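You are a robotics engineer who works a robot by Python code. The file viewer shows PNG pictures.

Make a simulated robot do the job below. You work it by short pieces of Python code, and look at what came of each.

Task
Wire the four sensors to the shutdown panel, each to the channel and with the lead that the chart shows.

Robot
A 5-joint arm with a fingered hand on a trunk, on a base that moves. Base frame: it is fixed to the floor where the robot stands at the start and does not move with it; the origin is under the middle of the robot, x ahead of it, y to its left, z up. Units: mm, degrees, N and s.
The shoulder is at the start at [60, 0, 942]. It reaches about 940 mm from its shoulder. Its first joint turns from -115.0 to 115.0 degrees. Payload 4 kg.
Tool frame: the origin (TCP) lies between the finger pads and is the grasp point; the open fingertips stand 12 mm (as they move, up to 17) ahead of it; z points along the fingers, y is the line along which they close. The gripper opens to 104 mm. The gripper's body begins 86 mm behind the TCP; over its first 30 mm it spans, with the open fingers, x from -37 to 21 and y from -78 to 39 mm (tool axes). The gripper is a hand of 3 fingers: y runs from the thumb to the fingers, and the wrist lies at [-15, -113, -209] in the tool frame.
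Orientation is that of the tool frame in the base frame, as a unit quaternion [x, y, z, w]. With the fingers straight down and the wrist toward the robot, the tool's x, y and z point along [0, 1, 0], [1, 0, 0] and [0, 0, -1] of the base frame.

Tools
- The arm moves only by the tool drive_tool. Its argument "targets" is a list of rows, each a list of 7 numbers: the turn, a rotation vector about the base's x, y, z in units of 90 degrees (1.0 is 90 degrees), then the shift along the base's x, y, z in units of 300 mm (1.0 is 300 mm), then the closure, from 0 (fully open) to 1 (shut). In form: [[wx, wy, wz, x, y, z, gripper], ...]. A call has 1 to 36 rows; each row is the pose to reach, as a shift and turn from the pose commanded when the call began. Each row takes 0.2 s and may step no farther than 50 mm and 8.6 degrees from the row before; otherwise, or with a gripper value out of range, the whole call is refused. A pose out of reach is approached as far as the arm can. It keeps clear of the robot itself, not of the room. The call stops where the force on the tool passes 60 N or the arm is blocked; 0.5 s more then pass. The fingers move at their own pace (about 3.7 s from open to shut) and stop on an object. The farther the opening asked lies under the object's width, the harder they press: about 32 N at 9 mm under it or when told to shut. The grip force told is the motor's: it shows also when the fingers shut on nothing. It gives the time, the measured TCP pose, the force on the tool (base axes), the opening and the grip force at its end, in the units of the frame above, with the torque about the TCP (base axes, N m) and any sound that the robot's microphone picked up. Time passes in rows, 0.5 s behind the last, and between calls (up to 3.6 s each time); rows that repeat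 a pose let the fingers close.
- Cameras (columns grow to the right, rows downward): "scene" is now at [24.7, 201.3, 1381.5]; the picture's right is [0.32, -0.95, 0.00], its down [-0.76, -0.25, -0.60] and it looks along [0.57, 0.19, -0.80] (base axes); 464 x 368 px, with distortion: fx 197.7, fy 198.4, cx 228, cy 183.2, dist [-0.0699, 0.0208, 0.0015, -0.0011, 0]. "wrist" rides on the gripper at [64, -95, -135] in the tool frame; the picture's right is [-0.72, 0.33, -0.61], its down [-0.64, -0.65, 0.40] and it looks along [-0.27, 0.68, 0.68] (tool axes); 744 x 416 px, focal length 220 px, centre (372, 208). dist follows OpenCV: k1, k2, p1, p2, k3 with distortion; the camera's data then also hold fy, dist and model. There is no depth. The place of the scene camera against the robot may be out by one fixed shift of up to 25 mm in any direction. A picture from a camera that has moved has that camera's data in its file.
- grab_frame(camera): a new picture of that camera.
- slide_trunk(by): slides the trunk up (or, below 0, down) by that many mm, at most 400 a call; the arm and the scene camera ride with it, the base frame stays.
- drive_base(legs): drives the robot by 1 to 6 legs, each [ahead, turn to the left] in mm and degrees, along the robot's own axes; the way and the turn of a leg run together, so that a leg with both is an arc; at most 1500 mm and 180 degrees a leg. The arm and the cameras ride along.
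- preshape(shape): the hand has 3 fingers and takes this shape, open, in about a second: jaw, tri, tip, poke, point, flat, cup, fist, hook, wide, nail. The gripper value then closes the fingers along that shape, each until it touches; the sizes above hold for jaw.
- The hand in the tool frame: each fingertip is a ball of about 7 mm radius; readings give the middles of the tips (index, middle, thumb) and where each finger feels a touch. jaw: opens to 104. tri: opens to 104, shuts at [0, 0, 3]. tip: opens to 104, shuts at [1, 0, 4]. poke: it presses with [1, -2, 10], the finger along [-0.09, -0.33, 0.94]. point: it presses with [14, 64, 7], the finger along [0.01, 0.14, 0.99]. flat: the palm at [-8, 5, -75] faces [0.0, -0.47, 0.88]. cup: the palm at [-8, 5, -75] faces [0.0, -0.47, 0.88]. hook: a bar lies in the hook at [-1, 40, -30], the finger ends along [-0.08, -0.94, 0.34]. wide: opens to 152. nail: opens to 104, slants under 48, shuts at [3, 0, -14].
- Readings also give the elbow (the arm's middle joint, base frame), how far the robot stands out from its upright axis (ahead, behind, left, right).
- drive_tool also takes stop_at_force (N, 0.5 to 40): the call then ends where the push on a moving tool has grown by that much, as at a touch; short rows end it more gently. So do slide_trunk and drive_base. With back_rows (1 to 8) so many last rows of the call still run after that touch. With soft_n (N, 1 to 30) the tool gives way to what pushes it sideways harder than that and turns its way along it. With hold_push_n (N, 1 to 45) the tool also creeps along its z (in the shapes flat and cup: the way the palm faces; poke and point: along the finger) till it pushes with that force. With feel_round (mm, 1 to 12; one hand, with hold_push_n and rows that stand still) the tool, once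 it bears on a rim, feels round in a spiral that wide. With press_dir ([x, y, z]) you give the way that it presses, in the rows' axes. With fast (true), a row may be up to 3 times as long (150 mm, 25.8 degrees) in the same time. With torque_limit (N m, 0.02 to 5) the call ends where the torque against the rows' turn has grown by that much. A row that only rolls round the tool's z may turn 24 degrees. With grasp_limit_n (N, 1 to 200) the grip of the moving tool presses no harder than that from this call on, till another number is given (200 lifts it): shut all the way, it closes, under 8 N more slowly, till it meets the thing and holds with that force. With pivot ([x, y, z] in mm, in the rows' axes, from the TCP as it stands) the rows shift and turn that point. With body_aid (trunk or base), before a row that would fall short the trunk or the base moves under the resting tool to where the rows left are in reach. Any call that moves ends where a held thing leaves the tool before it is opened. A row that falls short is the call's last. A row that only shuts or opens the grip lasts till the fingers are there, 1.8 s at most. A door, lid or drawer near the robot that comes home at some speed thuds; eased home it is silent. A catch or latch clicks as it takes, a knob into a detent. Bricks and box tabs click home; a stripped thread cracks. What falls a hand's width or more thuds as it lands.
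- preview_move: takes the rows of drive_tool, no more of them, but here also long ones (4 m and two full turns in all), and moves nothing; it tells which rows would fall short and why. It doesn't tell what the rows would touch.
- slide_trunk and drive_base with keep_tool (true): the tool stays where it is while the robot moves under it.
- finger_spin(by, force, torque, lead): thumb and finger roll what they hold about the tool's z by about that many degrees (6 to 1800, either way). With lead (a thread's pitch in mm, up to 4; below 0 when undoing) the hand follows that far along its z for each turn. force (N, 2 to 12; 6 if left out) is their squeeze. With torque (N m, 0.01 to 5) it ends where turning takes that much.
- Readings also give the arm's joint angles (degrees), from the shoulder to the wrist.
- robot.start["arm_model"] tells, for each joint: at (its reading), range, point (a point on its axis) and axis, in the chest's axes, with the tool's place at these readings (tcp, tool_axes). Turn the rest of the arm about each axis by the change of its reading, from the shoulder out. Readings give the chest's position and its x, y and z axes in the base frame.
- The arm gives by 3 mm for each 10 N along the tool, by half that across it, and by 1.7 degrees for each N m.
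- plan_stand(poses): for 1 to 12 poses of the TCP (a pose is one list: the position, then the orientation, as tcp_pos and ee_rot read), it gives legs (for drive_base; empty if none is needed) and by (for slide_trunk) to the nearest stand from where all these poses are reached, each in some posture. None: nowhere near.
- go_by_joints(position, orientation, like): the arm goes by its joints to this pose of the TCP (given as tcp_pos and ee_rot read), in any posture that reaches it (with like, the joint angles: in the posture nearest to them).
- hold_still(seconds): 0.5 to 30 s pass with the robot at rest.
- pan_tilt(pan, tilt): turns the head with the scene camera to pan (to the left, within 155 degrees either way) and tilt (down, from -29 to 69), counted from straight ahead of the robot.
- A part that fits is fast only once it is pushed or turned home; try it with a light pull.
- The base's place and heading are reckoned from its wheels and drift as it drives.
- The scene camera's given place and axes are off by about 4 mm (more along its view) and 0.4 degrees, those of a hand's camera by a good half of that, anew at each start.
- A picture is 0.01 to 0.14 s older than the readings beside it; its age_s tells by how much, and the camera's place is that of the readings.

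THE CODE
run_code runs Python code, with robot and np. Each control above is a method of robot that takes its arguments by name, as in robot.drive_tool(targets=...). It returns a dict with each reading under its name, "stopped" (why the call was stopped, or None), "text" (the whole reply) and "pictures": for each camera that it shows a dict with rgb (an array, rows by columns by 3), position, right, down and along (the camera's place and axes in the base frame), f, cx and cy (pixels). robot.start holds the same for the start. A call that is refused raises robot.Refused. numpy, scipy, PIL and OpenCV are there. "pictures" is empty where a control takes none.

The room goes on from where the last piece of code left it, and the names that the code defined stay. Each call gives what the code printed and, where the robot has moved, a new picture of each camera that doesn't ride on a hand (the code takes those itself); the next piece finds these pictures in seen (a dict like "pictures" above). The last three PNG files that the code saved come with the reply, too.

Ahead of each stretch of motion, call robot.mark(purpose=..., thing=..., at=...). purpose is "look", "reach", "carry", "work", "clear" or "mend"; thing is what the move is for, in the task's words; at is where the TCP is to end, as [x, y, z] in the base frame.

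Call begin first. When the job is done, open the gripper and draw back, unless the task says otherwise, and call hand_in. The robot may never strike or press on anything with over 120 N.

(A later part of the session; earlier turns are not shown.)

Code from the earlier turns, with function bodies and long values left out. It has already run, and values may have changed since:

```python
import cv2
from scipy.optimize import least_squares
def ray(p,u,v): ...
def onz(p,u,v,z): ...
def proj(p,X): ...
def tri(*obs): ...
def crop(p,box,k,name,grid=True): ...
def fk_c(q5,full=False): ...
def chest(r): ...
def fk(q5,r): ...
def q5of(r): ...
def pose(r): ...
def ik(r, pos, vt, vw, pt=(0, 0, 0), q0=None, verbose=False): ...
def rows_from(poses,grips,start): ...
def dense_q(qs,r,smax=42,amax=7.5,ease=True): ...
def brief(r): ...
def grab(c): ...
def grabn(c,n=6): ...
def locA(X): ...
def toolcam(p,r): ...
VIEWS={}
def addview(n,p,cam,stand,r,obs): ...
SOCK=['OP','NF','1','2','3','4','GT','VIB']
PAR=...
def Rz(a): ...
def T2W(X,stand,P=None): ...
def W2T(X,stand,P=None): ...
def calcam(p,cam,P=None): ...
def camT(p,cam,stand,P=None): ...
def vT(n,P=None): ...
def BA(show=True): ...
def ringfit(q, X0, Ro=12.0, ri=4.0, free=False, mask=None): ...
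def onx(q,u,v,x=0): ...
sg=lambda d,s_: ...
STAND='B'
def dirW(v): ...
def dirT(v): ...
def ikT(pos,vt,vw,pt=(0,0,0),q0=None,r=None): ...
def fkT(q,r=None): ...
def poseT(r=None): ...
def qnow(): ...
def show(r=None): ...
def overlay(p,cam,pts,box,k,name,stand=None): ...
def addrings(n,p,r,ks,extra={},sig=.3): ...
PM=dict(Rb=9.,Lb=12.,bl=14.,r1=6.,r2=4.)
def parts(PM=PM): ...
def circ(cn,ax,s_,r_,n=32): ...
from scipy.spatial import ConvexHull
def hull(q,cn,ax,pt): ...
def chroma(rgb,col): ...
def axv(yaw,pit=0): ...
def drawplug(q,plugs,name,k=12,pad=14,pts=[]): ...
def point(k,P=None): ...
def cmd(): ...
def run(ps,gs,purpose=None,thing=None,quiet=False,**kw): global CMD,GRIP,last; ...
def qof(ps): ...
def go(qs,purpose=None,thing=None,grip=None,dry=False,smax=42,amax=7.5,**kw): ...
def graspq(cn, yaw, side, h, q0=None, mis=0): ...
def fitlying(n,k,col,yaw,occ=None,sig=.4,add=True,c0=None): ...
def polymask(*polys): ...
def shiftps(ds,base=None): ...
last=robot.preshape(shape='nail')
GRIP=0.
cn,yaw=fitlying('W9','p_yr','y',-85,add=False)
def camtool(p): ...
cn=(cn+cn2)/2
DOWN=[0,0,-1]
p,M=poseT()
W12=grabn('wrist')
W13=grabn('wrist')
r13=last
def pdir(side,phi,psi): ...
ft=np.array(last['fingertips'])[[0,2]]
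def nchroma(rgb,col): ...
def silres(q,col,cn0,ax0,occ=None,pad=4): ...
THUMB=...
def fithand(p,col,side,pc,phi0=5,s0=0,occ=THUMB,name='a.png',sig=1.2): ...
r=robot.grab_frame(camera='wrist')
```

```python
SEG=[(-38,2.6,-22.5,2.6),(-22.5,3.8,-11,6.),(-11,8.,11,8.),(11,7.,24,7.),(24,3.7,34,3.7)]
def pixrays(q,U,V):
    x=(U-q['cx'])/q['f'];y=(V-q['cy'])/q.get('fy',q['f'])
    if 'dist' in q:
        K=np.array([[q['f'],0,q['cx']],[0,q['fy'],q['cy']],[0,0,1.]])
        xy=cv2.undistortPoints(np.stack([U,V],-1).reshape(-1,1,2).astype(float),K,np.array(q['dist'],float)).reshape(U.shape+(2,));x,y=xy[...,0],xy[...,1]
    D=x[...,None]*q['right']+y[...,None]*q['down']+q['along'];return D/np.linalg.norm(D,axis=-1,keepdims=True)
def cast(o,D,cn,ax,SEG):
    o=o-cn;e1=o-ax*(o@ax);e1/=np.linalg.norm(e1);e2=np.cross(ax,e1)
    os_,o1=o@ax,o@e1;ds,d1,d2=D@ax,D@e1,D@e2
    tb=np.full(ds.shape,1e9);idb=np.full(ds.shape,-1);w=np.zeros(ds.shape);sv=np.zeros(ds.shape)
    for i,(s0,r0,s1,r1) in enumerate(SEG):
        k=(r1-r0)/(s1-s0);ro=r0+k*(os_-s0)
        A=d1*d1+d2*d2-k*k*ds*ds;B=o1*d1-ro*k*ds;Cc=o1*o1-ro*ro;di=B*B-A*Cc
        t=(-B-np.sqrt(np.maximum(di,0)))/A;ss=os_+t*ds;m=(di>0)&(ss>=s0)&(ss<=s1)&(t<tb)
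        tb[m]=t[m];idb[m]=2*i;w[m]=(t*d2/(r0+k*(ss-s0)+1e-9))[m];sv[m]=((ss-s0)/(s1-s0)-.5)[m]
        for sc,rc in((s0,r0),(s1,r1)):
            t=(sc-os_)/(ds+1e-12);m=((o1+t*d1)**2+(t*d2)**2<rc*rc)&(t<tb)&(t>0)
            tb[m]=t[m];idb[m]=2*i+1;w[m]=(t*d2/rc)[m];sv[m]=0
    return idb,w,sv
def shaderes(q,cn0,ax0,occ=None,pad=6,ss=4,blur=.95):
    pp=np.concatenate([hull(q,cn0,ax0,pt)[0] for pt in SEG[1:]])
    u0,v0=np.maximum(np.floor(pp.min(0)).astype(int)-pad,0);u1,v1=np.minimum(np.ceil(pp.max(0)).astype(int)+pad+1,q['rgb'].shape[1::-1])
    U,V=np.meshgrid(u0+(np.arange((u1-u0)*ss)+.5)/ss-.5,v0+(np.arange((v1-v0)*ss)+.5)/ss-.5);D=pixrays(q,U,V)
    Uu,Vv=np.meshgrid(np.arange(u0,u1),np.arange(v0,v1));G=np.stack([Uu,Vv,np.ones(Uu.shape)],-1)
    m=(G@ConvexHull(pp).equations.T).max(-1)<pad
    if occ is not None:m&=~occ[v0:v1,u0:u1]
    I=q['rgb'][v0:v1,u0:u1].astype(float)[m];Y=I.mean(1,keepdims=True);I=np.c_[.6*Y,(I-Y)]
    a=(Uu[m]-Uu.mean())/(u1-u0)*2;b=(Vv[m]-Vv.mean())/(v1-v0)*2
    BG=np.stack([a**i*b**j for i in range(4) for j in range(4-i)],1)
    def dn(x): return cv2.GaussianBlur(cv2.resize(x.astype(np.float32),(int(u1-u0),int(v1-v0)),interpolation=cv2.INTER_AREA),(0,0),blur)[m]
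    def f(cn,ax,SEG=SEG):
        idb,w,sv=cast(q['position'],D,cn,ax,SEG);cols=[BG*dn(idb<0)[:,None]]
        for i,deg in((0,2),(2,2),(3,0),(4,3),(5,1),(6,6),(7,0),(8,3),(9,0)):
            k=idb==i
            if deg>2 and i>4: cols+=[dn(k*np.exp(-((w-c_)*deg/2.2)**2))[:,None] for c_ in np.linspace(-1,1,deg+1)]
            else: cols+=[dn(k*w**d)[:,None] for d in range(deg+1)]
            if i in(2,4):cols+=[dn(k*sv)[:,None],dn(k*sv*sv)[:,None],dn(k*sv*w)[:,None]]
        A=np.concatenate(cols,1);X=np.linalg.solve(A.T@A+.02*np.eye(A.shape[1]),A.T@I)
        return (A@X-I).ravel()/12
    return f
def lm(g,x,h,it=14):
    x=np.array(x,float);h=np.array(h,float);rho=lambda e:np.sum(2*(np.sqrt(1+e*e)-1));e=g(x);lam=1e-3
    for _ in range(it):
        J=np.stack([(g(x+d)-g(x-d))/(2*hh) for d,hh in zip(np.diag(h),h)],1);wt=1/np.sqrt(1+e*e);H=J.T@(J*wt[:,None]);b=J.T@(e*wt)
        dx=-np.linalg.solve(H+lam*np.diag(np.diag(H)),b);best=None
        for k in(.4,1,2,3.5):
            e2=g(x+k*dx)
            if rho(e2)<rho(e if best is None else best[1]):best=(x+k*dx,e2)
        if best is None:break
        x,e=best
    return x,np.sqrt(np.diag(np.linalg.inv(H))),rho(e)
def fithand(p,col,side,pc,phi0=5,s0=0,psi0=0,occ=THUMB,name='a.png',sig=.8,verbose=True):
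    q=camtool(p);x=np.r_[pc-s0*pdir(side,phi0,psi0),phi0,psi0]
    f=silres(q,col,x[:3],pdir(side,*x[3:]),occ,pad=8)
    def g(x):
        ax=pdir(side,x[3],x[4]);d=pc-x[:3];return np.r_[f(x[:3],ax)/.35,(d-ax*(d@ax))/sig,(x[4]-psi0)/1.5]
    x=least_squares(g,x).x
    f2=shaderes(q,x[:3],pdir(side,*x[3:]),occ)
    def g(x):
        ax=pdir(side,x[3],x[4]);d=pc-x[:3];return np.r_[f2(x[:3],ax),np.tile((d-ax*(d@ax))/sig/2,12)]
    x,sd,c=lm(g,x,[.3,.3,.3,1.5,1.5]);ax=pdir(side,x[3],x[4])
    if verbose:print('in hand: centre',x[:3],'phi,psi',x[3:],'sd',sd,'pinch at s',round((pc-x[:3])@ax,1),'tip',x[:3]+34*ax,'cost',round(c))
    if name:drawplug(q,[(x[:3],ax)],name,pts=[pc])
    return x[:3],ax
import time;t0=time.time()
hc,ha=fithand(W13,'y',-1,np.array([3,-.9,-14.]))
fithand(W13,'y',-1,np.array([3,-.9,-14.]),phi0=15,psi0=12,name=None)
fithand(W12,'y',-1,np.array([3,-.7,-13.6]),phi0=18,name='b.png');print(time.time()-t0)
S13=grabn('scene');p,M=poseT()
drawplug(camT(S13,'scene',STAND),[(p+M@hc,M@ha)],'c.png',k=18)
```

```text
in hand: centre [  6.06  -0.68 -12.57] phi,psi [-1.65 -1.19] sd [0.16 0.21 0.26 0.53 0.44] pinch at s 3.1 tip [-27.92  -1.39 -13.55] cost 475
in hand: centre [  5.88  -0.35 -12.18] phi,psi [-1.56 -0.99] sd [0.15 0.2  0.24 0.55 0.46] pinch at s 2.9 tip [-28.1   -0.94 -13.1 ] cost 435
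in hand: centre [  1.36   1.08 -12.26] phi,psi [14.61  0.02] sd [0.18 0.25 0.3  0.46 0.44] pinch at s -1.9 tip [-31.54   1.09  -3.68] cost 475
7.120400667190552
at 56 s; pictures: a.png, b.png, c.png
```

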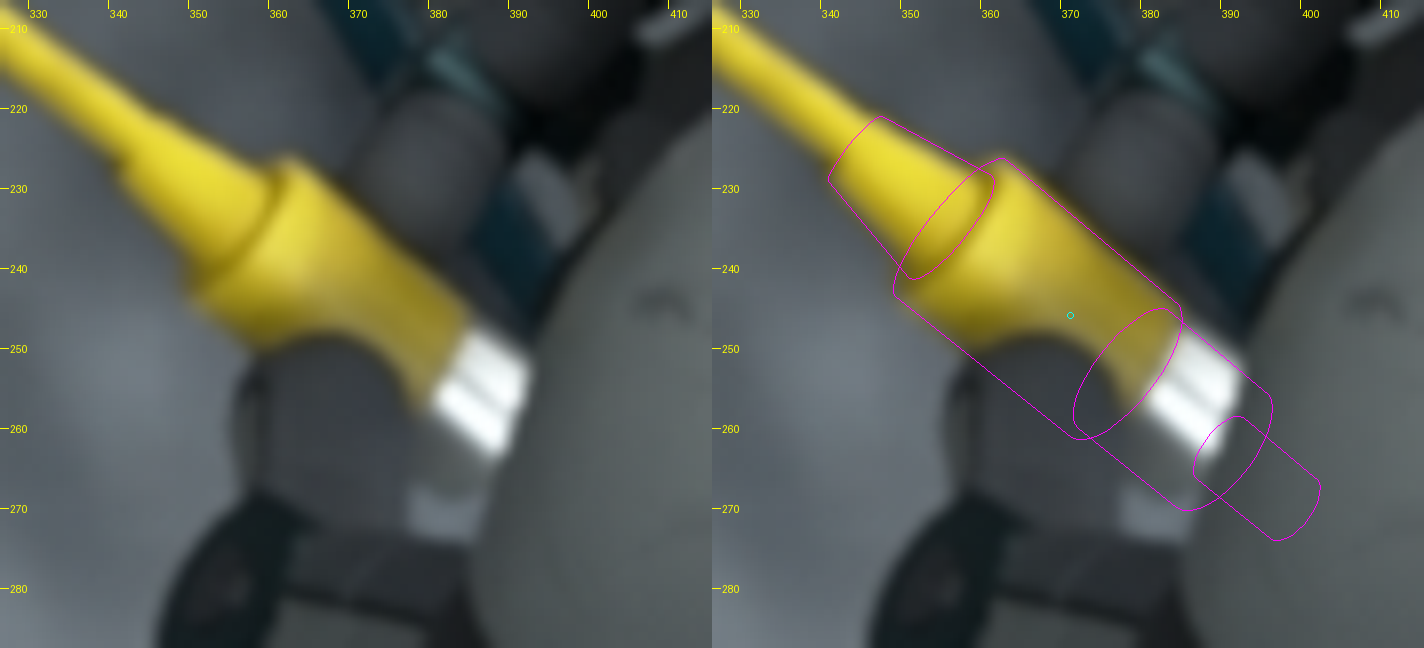

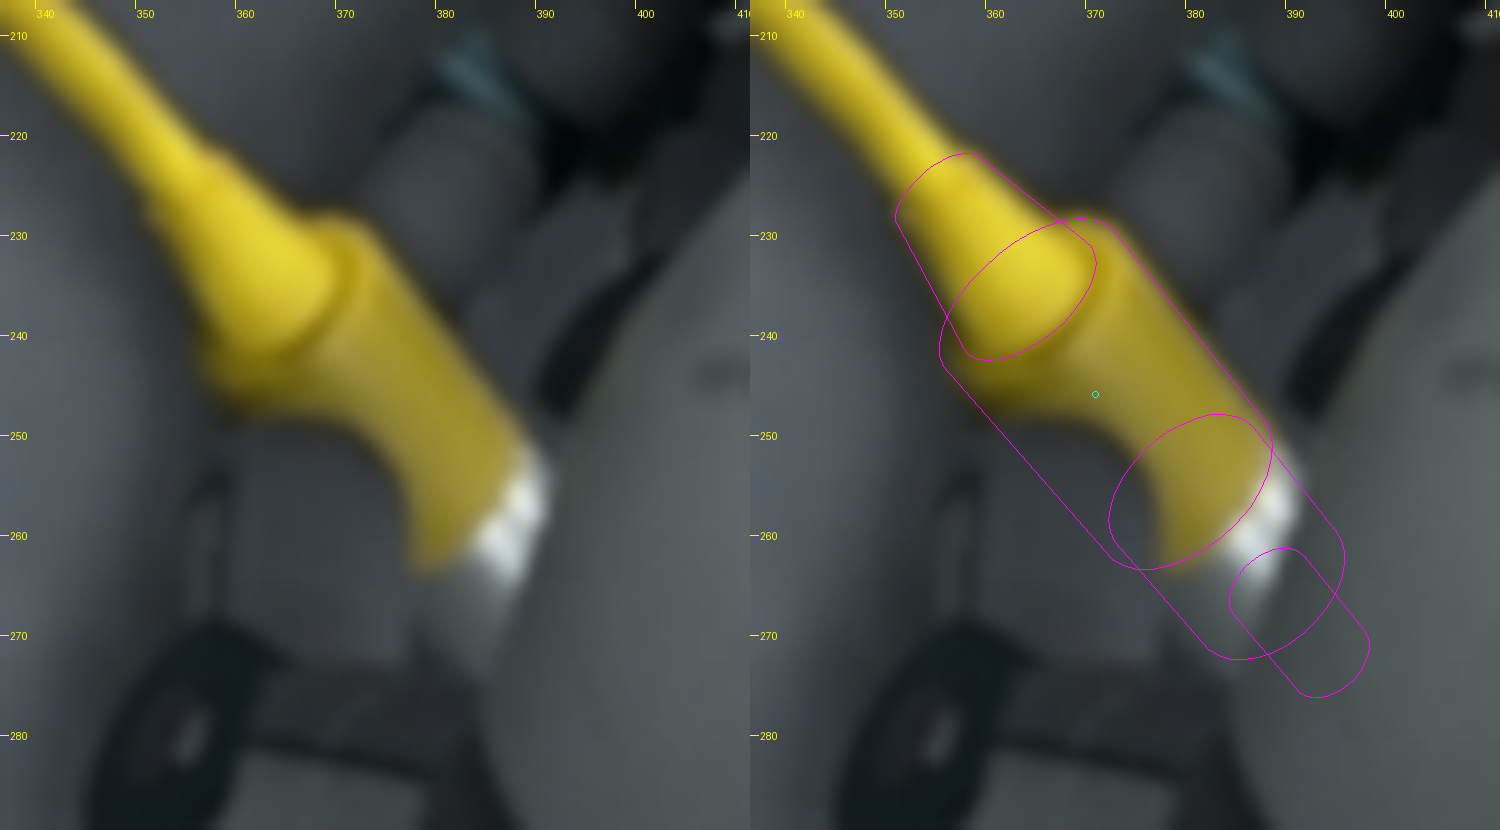

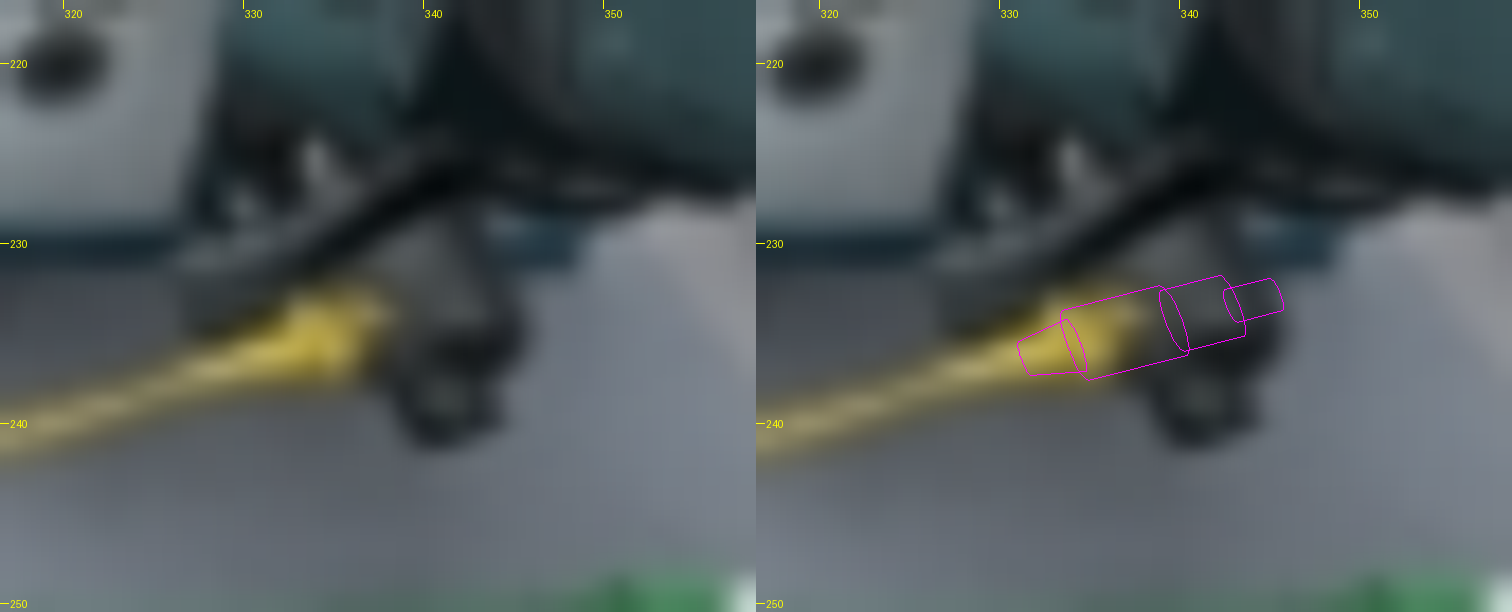

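```python
PC=np.array([3,-.7,-13.5])
q1=ikT([-115,-90,882],[-1,0,.1],[1,0,0],pt=PC,q0=[5,30,70,75,-90]);print(q1)
qq=go([q1],dry=True)
```

```text
[  1.37  35.67  74.77  64.99 -97.14]
[ 17.93  34.72  85.93  19.93 -31.85] [ -63.81 -259.98  844.73]
[ 16.57  34.8   85.01  23.63 -37.21] [ -66.49 -246.02  843.85]
[ 15.22  34.88  84.1   27.31 -42.54] [ -69.46 -232.29  843.65]
[ 13.87  34.95  83.19  30.98 -47.86] [ -72.68 -218.78  844.09]
[ 12.53  35.03  82.29  34.63 -53.16] [ -76.1  -205.45  845.12]
[ 11.19  35.11  81.38  38.28 -58.44] [ -79.69 -192.3   846.7 ]
[  9.85  35.18  80.49  41.91 -63.7 ] [ -83.43 -179.28  848.77]
[  8.52  35.26  79.59  45.53 -68.95] [ -87.3  -166.37  851.29]
[  7.19  35.34  78.69  49.15 -74.19] [ -91.29 -153.55  854.23]
[  5.86  35.41  77.8   52.76 -79.42] [ -95.42 -140.77  857.54]
[  4.54  35.49  76.91  56.36 -84.64] [ -99.69 -128.03  861.19]
[  3.22  35.56  76.02  59.96 -89.85] [-104.13 -115.29  865.14]
[  1.9   35.64  75.13  63.55 -95.06] [-108.76 -102.53  869.38]
[  1.37  35.67  74.77  64.99 -97.14] [-110.67  -97.43  871.14]
every row is in reach
fingertips at the last pose, as now bent (base frame): [[728.0, 261.0, 873.0], [744.0, 250.0, 917.0], [710.0, 264.0, 890.0]]
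at 56 s; pictures: scene
```

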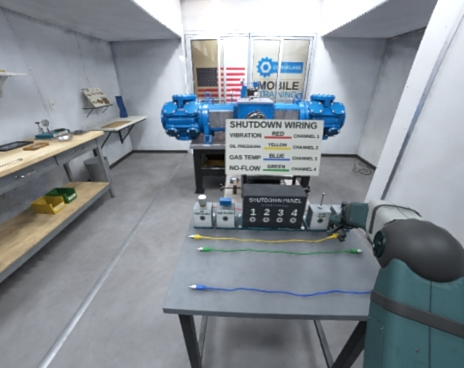

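```python
go([q1],'carry','yellow lead, right plug')
W14=grabn('wrist');r14=last;S14=grabn('scene')
crop(W14,(0,0,744,416),2,'b.png');crop(S14,(170,170,410,320),6,'c.png')
hc,ha=fithand(W14,'y',-1,PC,phi0=-2,s0=3)
```

```text
14 rows; err [-0.42 -1.22 -1.64] [-0.11  0.02 -0.13]
tcpT [-111.09  -98.65  869.5 ] F_T [0.68 0.15 0.  ] {'stopped': None, 'time': 59.0, 'wrist_torque': [0.0, 0.0, -0.04], 'grip_width': 8.1, 'grip_force': 7.3, 'fingertips': [[3.0, 10.0, -13.7], [-8.6, -2.4, -57.9], [1.2, -13.5, -14.9]], 'touch': [[2.5, 5.6, -12.1], None, [3.2, -9.6, -13.1]], 'joint angles': [1.5, 35.7, 0.0, 75.0, 0.0, 64.7, -97.4]}
in hand: centre [  5.43  -0.29 -11.11] phi,psi [-5.24 -3.8 ] sd [0.14 0.19 0.24 0.64 0.53] pinch at s 2.7 tip [-28.35  -2.54 -14.21] cost 672
at 59 s; pictures: scene, b.png, c.png, a.png
```

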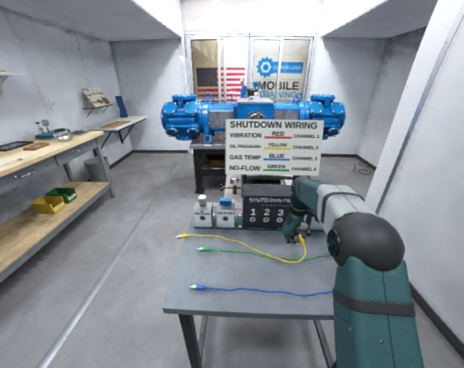

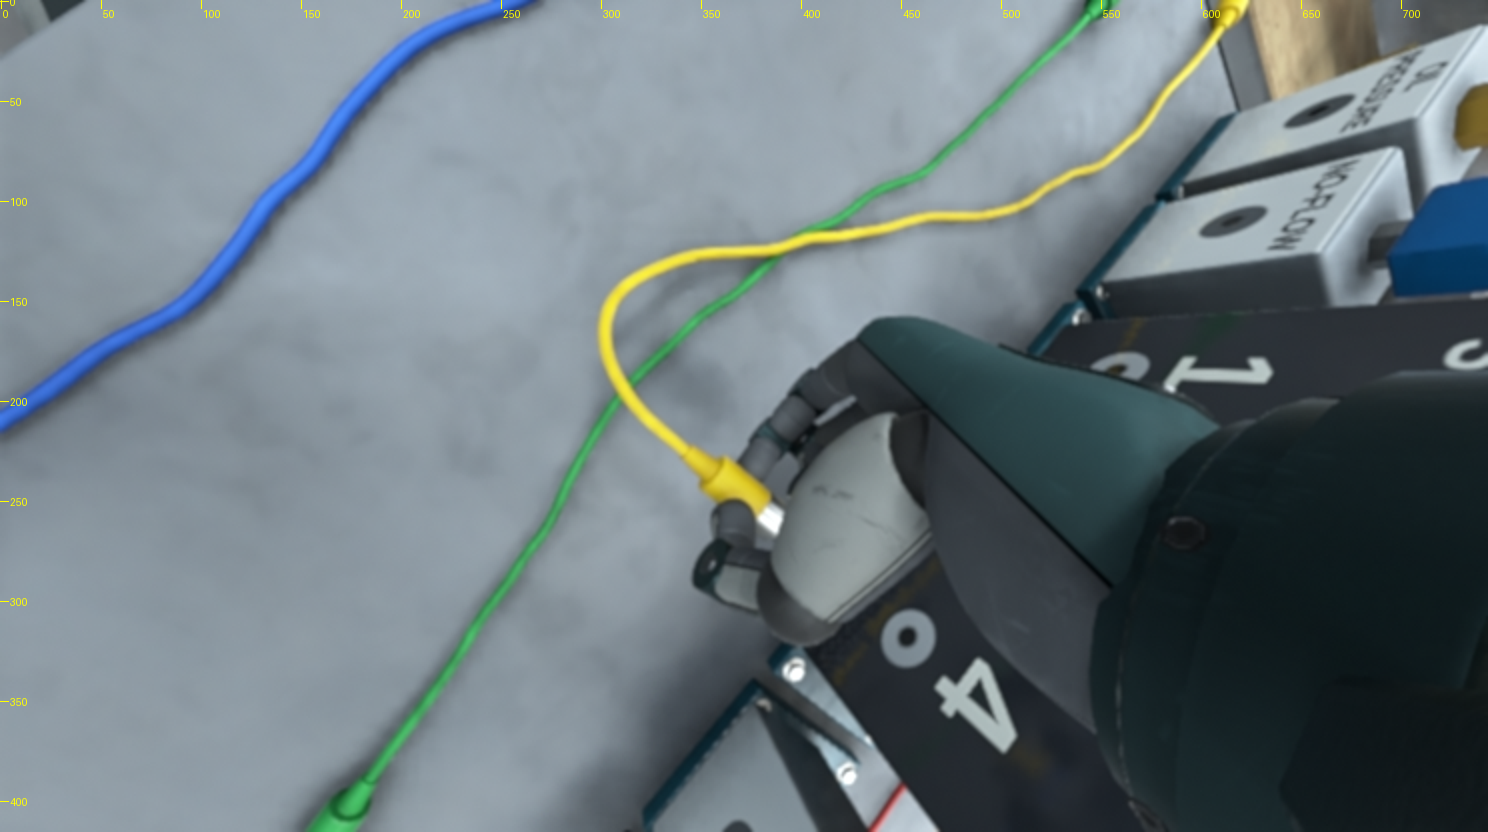

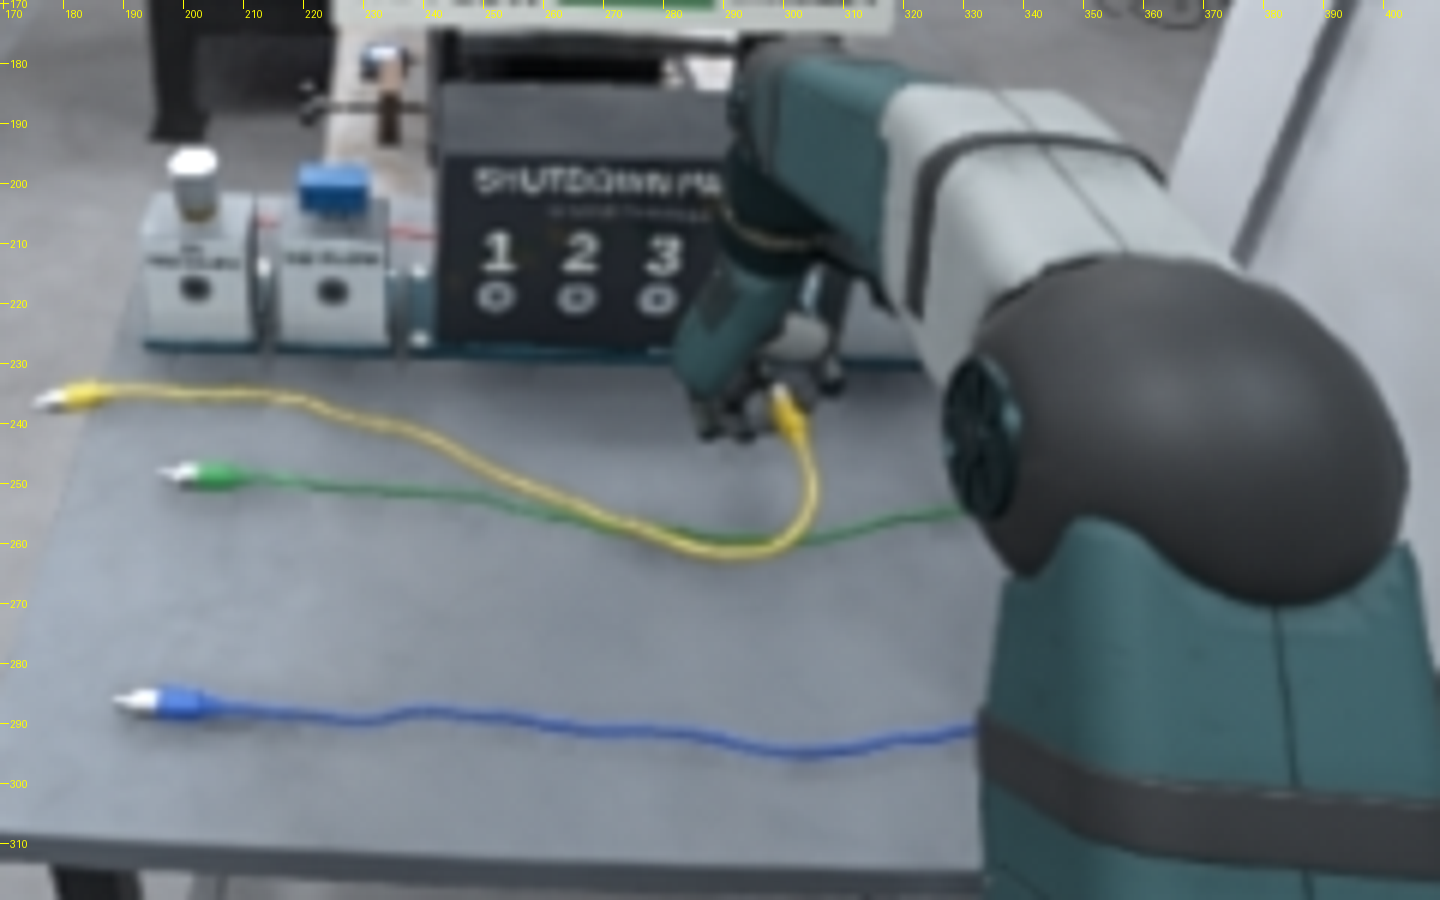

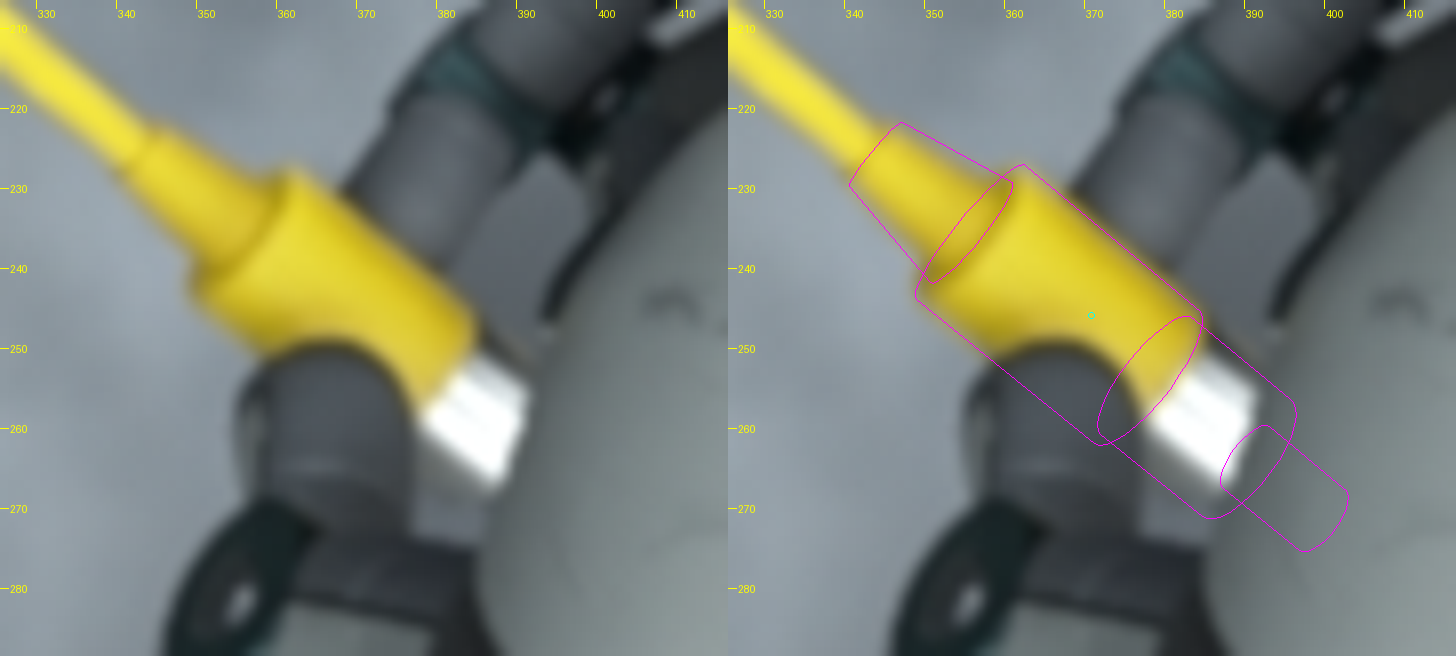

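```python
addrings('W14',W14,r14,['4','NF','OP'],sig=.6)
qa=ikT([-130,-235,870],[1,0,0],-axv(-68,8),pt=PC,q0=[15,30,85,35,-30]);print(qa)
qb=ikT([-165,-297,852],[0,0,1],[0,0,-1],pt=PC,q0=qa)
qc=ikT([-200,-292,829.5],[0,0,1],[0,0,-1],pt=PC,q0=qa)
q0_=qof(cmd());qa=.35*q0_+.65*qb
qq=go([qb,qc],dry=True,smax=30)
for x in qq: p,M=fkT(x);print(p+M@PC,p+M@(hc+34*ha),p+M@[6,40,-37],p+M@[0,-38,-24])
```

```text
W14 4 [453.25 318.02] [-1.05 -2.18 13.6   4.73] 3.3
W14 NF [615.5  110.53] [ 2.68 -1.95 12.68  4.15] 5.3
W14 OP [658.54  55.32] [ 3.2  -2.04 12.58  3.95] 9.2
[ 17.9   38.03  72.57  57.58 -42.83]
[  1.99  35.68  74.86  64.37 -94.07] [-111.36 -103.04  870.47]
[  3.14  35.65  74.93  63.24 -87.95] [-112.45 -113.15  870.15]
[  4.3   35.58  75.09  62.02 -81.83] [-113.51 -122.98  869.69]
[  5.47  35.47  75.33  60.7  -75.74] [-114.5  -132.57  869.08]
[  6.66  35.32  75.66  59.28 -69.66] [-115.38 -142.    868.35]
[  7.86  35.13  76.1   57.74 -63.6 ] [-116.14 -151.33  867.49]
[  9.08  34.88  76.65  56.07 -57.57] [-116.75 -160.67  866.52]
[ 10.32  34.59  77.32  54.25 -51.57] [-117.25 -170.09  865.45]
[ 11.59  34.23  78.15  52.28 -45.6 ] [-117.67 -179.7   864.28]
[ 12.89  33.81  79.13  50.11 -39.67] [-118.07 -189.63  863.03]
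[ 14.22  33.31  80.32  47.73 -33.8 ] [-118.58 -199.98  861.68]
[ 15.61  32.72  81.74  45.08 -28.  ] [-119.34 -210.9   860.22]
[ 17.07  32.01  83.46  42.1  -22.28] [-120.62 -222.55  858.6 ]
[ 18.62  31.15  85.56  38.7  -16.7 ] [-122.79 -235.14  856.74]
[ 20.3   30.1   88.19  34.71 -11.3 ] [-126.5  -248.94  854.46]
[22.2  28.75 91.65 29.82 -6.22] [-132.97 -264.41  851.36]
[24.52 26.85 96.67 23.23 -1.83] [-145.31 -282.55  846.33]
[ 27.12  24.37 103.51  15.    -0.01] [-166.85 -300.43  838.07]
[ 28.05  22.65 109.29  10.93  -0.01] [-191.21 -297.29  822.22]
[ 28.34  22.01 111.49   9.5   -0.01] [-200.93 -294.94  816.  ]
every row is in reach
fingertips at the last pose, as now bent (base frame): [[533.0, 380.0, 828.0], [533.0, 398.0, 873.0], [549.0, 399.0, 830.0]]
[-115.3   -95.39  881.31] [-84.23 -96.54 885.77] [-117.59  -48.77  875.05] [-115.15 -118.67  912.44]
[-115.62 -105.15  880.99] [ -85.04 -110.25  886.03] [-111.88  -58.57  875.16] [-119.03 -128.5   911.88]
[-115.88 -114.74  880.56] [ -86.3  -123.69  886.15] [-106.19  -68.95  875.35] [-122.87 -137.75  911.09]
[-116.07 -124.21  880.01] [ -87.98 -136.87  886.12] [-100.59  -79.95  875.62] [-126.59 -146.48  910.07]
[-116.16 -133.64  879.36] [ -90.04 -149.79  885.92] [-95.17 -91.62 875.99] [-130.12 -154.77  908.84]
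[-116.16 -143.09  878.61] [ -92.43 -162.46  885.55] [ -90.02 -103.98  876.46] [-133.41 -162.71  907.39]
[-116.07 -152.65  877.79] [ -95.13 -174.92  884.99] [ -85.24 -117.06  877.03] [-136.42 -170.4   905.74]
[-115.93 -162.4   876.89] [ -98.11 -187.21  884.23] [ -80.95 -130.89  877.7 ] [-139.15 -177.95  903.9 ]
[-115.79 -172.44  875.92] [-101.39 -199.37  883.27] [ -77.26 -145.48  878.47] [-141.61 -185.49  901.87]
[-115.74 -182.86  874.88] [-104.99 -211.48  882.08] [ -74.34 -160.86  879.31] [-143.86 -193.14  899.67]
[-115.91 -193.78  873.77] [-108.95 -223.63  880.66] [ -72.36 -177.04  880.21] [-145.98 -201.07  897.28]
[-116.46 -205.31  872.56] [-113.4  -235.91  878.95] [ -71.54 -194.05  881.1 ] [-148.14 -209.43  894.69]
[-117.67 -217.61  871.2 ] [-118.51 -248.48  876.91] [ -72.17 -211.92  881.94] [-150.58 -218.4   891.84]
[-119.92 -230.83  869.59] [-124.61 -261.51  874.44] [ -74.66 -230.72  882.62] [-153.7  -228.21  888.63]
[-123.87 -245.24  867.55] [-132.27 -275.27  871.36] [ -79.68 -250.57  882.94] [-158.14 -239.14  884.84]
[-130.78 -261.24  864.65] [-142.65 -290.2   867.28] [ -88.49 -271.69  882.55] [-165.17 -251.63  879.99]
[-143.76 -279.7   859.79] [-158.77 -307.26  861.17] [-104.21 -294.68  880.51] [-177.97 -266.6   872.77]
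[-166.01 -297.46  851.56] [-183.02 -323.85  852.27] [-129.13 -314.82  875.15] [-199.99 -281.73  861.99]
[-190.33 -294.33  835.72] [-207.76 -320.45  836.42] [-153.74 -312.29  859.31] [-224.05 -278.06  846.13]
[-200.  -292.   829.5] [-217.57 -318.03  830.21] [-163.46 -310.17  853.  ] [-233.62 -275.56  840.  ]
at 59 s; pictures: scene
```

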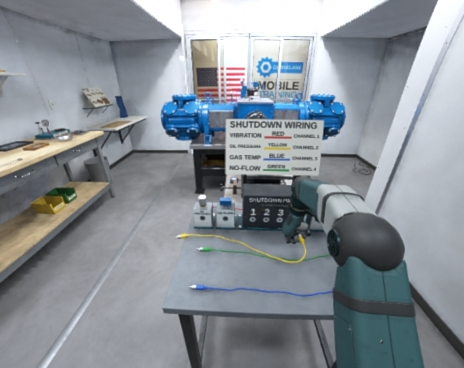

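```python
qb=ikT([-165,-297,858],[0,0,1],[0,0,-1],pt=PC,q0=qa)
go([qb,qc],'mend','yellow lead, right plug',smax=30)
W15=grabn('wrist');r15=last;S15=grabn('scene')
crop(W15,(0,0,744,416),2,'b.png');crop(S15,(160,170,400,320),6,'c.png')
hc,ha=fithand(W15,'y',-1,PC,phi0=-2,s0=3)
```

```text
20 rows; err [-1.7  -1.83 -0.7 ] [-0.34  0.05  0.12]
tcpT [-202.63 -296.77  815.3 ] F_T [-0.48 -0.62  0.7 ] {'stopped': None, 'time': 63.5, 'wrist_torque': [0.02, -0.02, 0.0], 'grip_width': 8.6, 'grip_force': 7.2, 'fingertips': [[3.0, 10.0, -13.7], [-8.6, -2.4, -57.9], [1.2, -13.5, -14.9]], 'touch': [[2.2, 5.4, -11.5], None, [3.6, -9.2, -14.5]], 'joint angles': [28.6, 22.0, 0.0, 111.6, 0.0, 9.3, -0.5]}
in hand: centre [  6.22  -1.35 -12.71] phi,psi [-3.54 -1.12] sd [0.15 0.21 0.25 0.68 0.56] pinch at s 3.3 tip [-27.71  -2.02 -14.81] cost 484
at 63 s; pictures: scene, b.png, c.png, a.png
```

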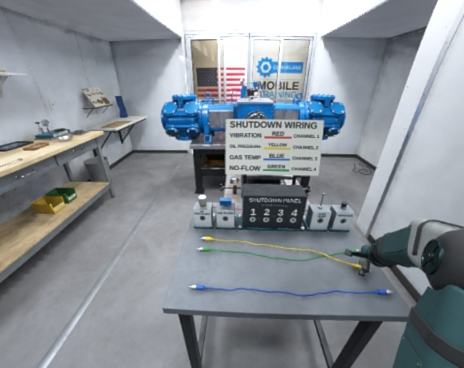

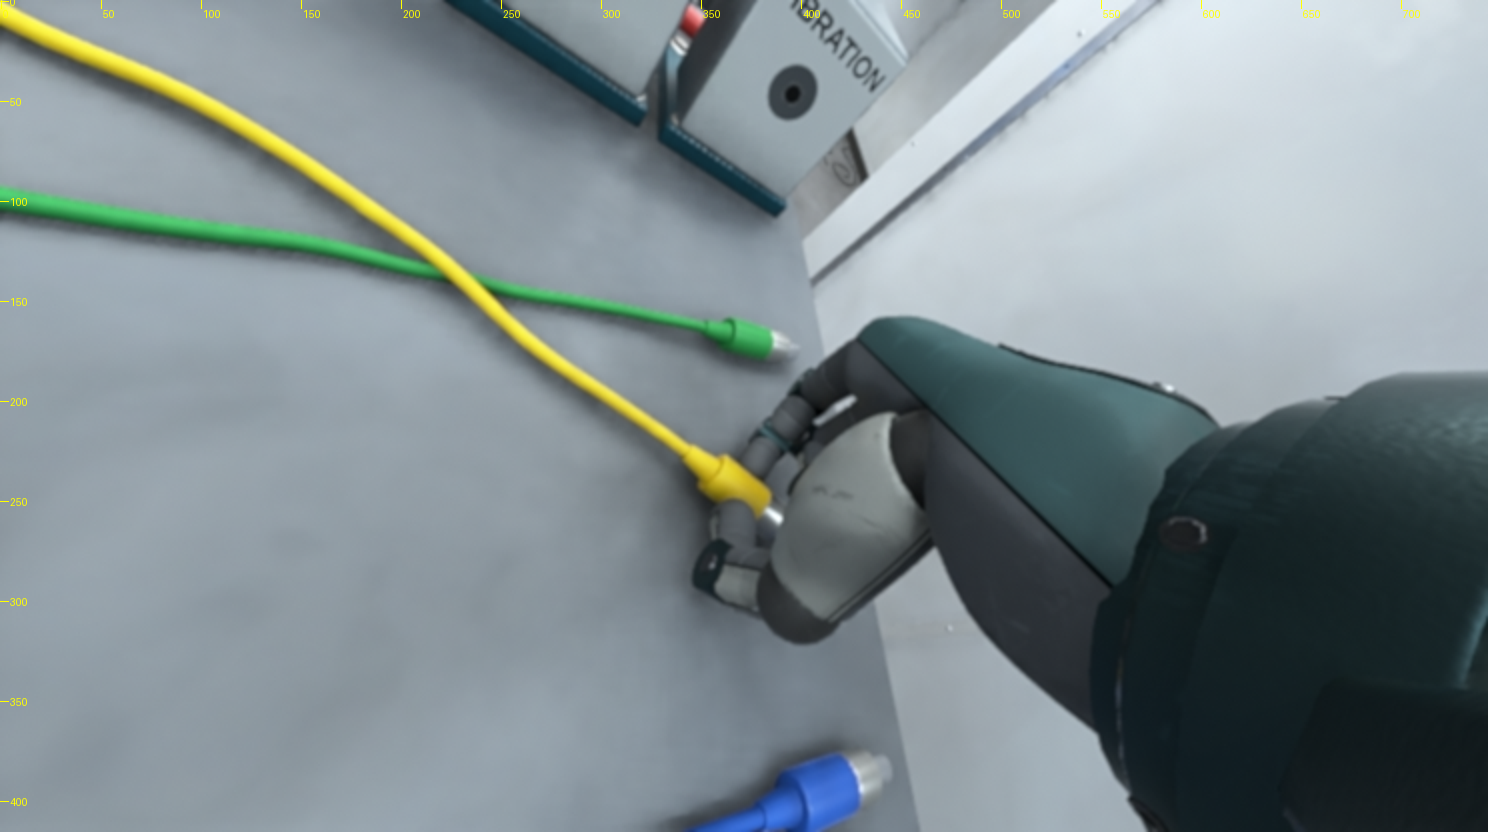

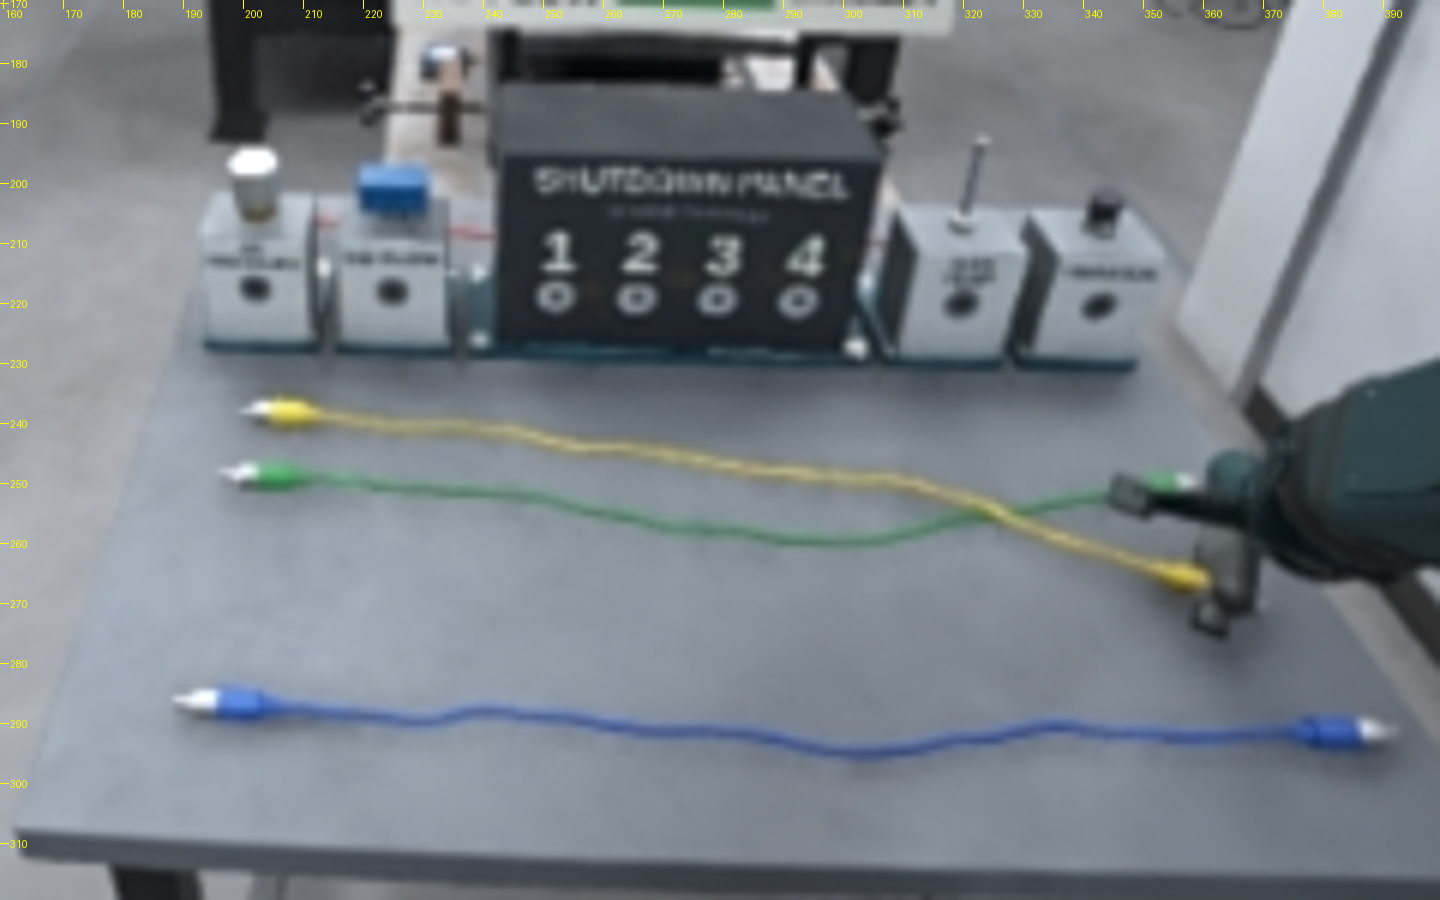

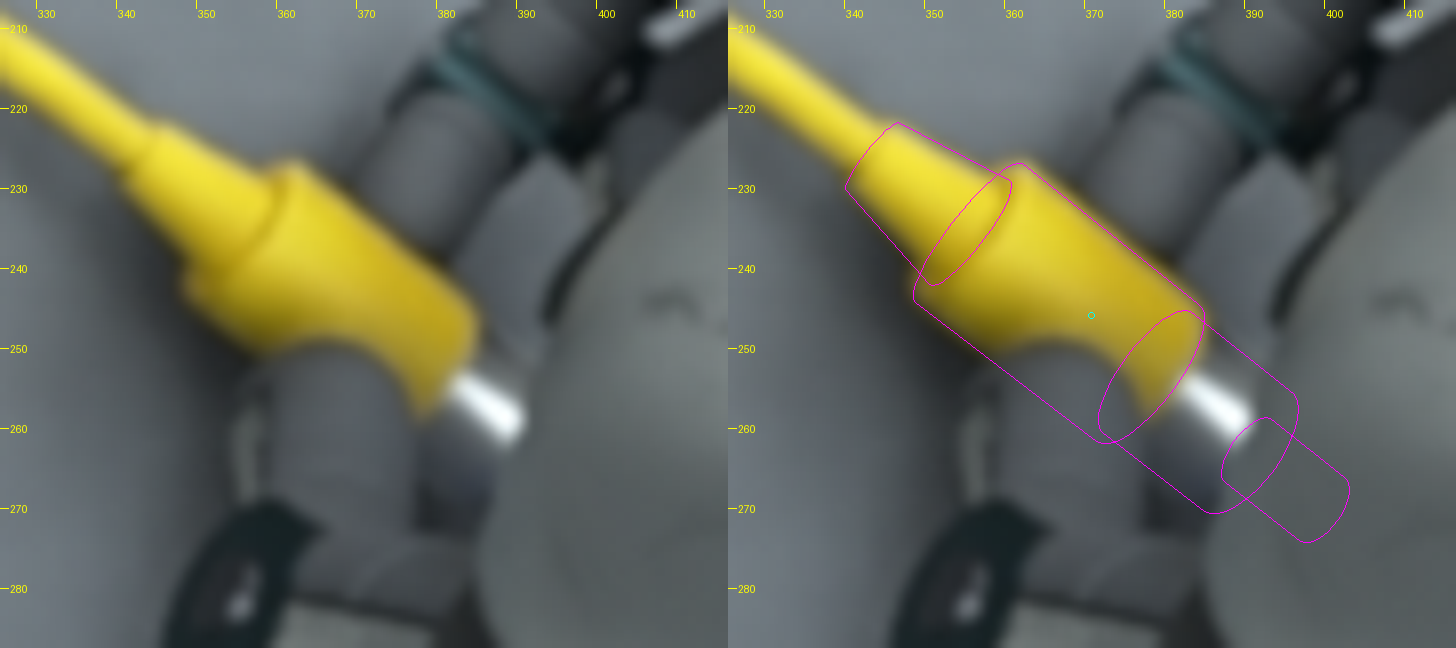

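```python
addrings('W15',W15,r15,['VIB'],sig=.6)
addrings('W13',W13,r13,['GT'],sig=.8)
for k in VIEWS['W6']['obs']:VIEWS['W6']['obs'][k]=(*VIEWS['W6']['obs'][k][:2],.9)
sd=BA(False)
for k in('wr','wt','zs','zt','pitch','S_B','OP','NF','GT','VIB'):print(k,PAR[k],sd[k])
qS=camT(S15,'scene',STAND);yl=onz(qS,207,238,828);print('yl',yl,onz(qS,199.5,237.7,828),onz(qS,212,238.5,828))
p0,M0=cmd()
qu=qof((p0+[0,0,35],M0))
qh=ikT(yl+[-130-25,-12,75],[0,1,0],axv(10),pt=PC,q0=[-25,20,100,20,25]);print(qh)
qm=(qu+qh)/2;qm=ikT(fkT(qm)[0]+[0,0,25],[0,0,1],fkT(qm)[1][:,2],q0=qm)
qq=dense_q([qof(cmd()),qu,qm,qh],last)
run([cmd()],0.72,'clear','yellow lead, right plug')
run([fk(x,last) for x in qq],0.72,'reach','yellow lead, left plug')
W16=grabn('wrist');r16=last
robot.mark(purpose='reach',thing='yellow lead, left plug',at=[float(x) for x in pose(last)[0]+dirW([130,0,0])])
last=robot.drive_base(legs=[[130,0]]);CMD=None;print(last['text'])
PAR['S_C']=PAR['S_B'].copy();STAND='C'
W17=grabn('wrist');S17=grabn('scene');r17=last
overlay(W16,'wrist',[point(k) for k in SOCK]+[yl],(0,0,744,416),2,'a.png','B')
overlay(W17,'wrist',[point(k) for k in SOCK]+[yl],(0,0,744,416),2,'b.png')
overlay(S17,'scene',[point(k) for k in SOCK]+[yl],(130,130,464,368),4,'c.png')
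```

```text
W15 VIB [395.81  46.58] [-2.33 -0.04 12.89  3.61] 3.7
W13 GT [392.07 135.09] [-1.7   1.58 13.18  3.63] 8.2
W14 {'4': [0.6, -0.1], 'NF': [-0.1, 0.0], 'OP': [-0.1, -0.1]}
W15 {'VIB': [-0.4, -0.9]}
W13 {'GT': [-2.1, -1.2]}
wr [-0.27  0.07  0.08] [0.06 0.07 0.06]
wt [ 1.28 -0.54 -2.47] [0.65 0.42 0.77]
zs [880.08] [1.03]
zt [819.92] [0.64]
pitch [57.94] [0.15]
S_B [ 782.59  132.26 -102.44] [0.6  0.6  0.12]
OP [ -0.07 305.37   0.03] [0.58 0.75 0.5 ]
NF [ -0.1  205.22   0.08] [0.55 0.59 0.49]
GT [   0.24 -205.7     0.06] [0.55 0.47 0.47]
VIB [  -0.31 -306.42   -0.36] [0.63 0.71 0.53]
yl [-70.5  276.15 828.  ] [-70.27 307.81 828.  ] [-72.44 254.92 828.  ]
[-31.13  11.87 114.22  14.39  24.02]
1 rows; err [-1.18 -1.31 -0.66] [-0.09  0.13  0.08]
tcpT [-200.8 -295.9  815.1] F_T [ 0.15  0.24 -0.2 ] {'stopped': None, 'time': 64.7, 'mean force': [0.31, 0.07, 0.23], 'wrist_torque': [0.0, 0.03, 0.01], 'grip_width': 29.7, 'grip_force': 0.1, 'fingertips': [[2.9, 22.2, -13.3], [-8.5, -3.8, -47.0], [2.3, -23.4, -15.3]], 'joint angles': [28.6, 22.1, 0.0, 111.5, 0.0, 9.4, -0.5]}
17 rows; err [2.33 1.65 0.39] [-0.04 -0.14 -0.12]
tcpT [-222.56  266.42  889.6 ] F_T [-0.41  0.01 -0.8 ] {'stopped': None, 'time': 68.6, 'wrist_torque': [0.0, 0.02, 0.0], 'grip_width': 29.7, 'grip_force': 0.1, 'fingertips': [[2.9, 22.2, -13.3], [-9.4, -3.8, -47.0], [2.3, -23.4, -15.3]], 'joint angles': [-31.0, 12.3, 0.0, 113.8, 0.0, 14.4, 24.0]}
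time: 70.0
tcp_pos: [1058.6, 168.1, 887.0]
ee_rot: [0.991, -0.021, 0.13, 0.003]
ft_force: [-1.2, 0.4, -0.4]
wrist_torque: [0.01, 0.02, 0.02]
grip_width: 29.7
grip_force: 0.1
shape: nail
fingertips: [[2.9, 22.2, -13.3], [-9.4, -3.8, -47.0], [2.3, -23.4, -15.3]]
joint angles: [-31.1, 12.2, 0.0, 113.9, 0.0, 14.3, 24.0]
elbow: [909.2, 585.1, 1264.9]
trunk travel left (down, up): [-455.0, 535.0]
robot x, y, heading: [892.4, 745.1, -104.6]
stands out: [578.0, 286.0, 326.0, 326.0]
chest position: [892.6, 743.4, 942.0]
chest axes: [[-0.2515, -0.9679, -0.0005], [0.9679, -0.2515, -0.0001], [0.0, -0.0005, 1.0]]
head pan, tilt: [5.0, 27.9]
at 70 s; pictures: scene, a.png, b.png, c.png
```

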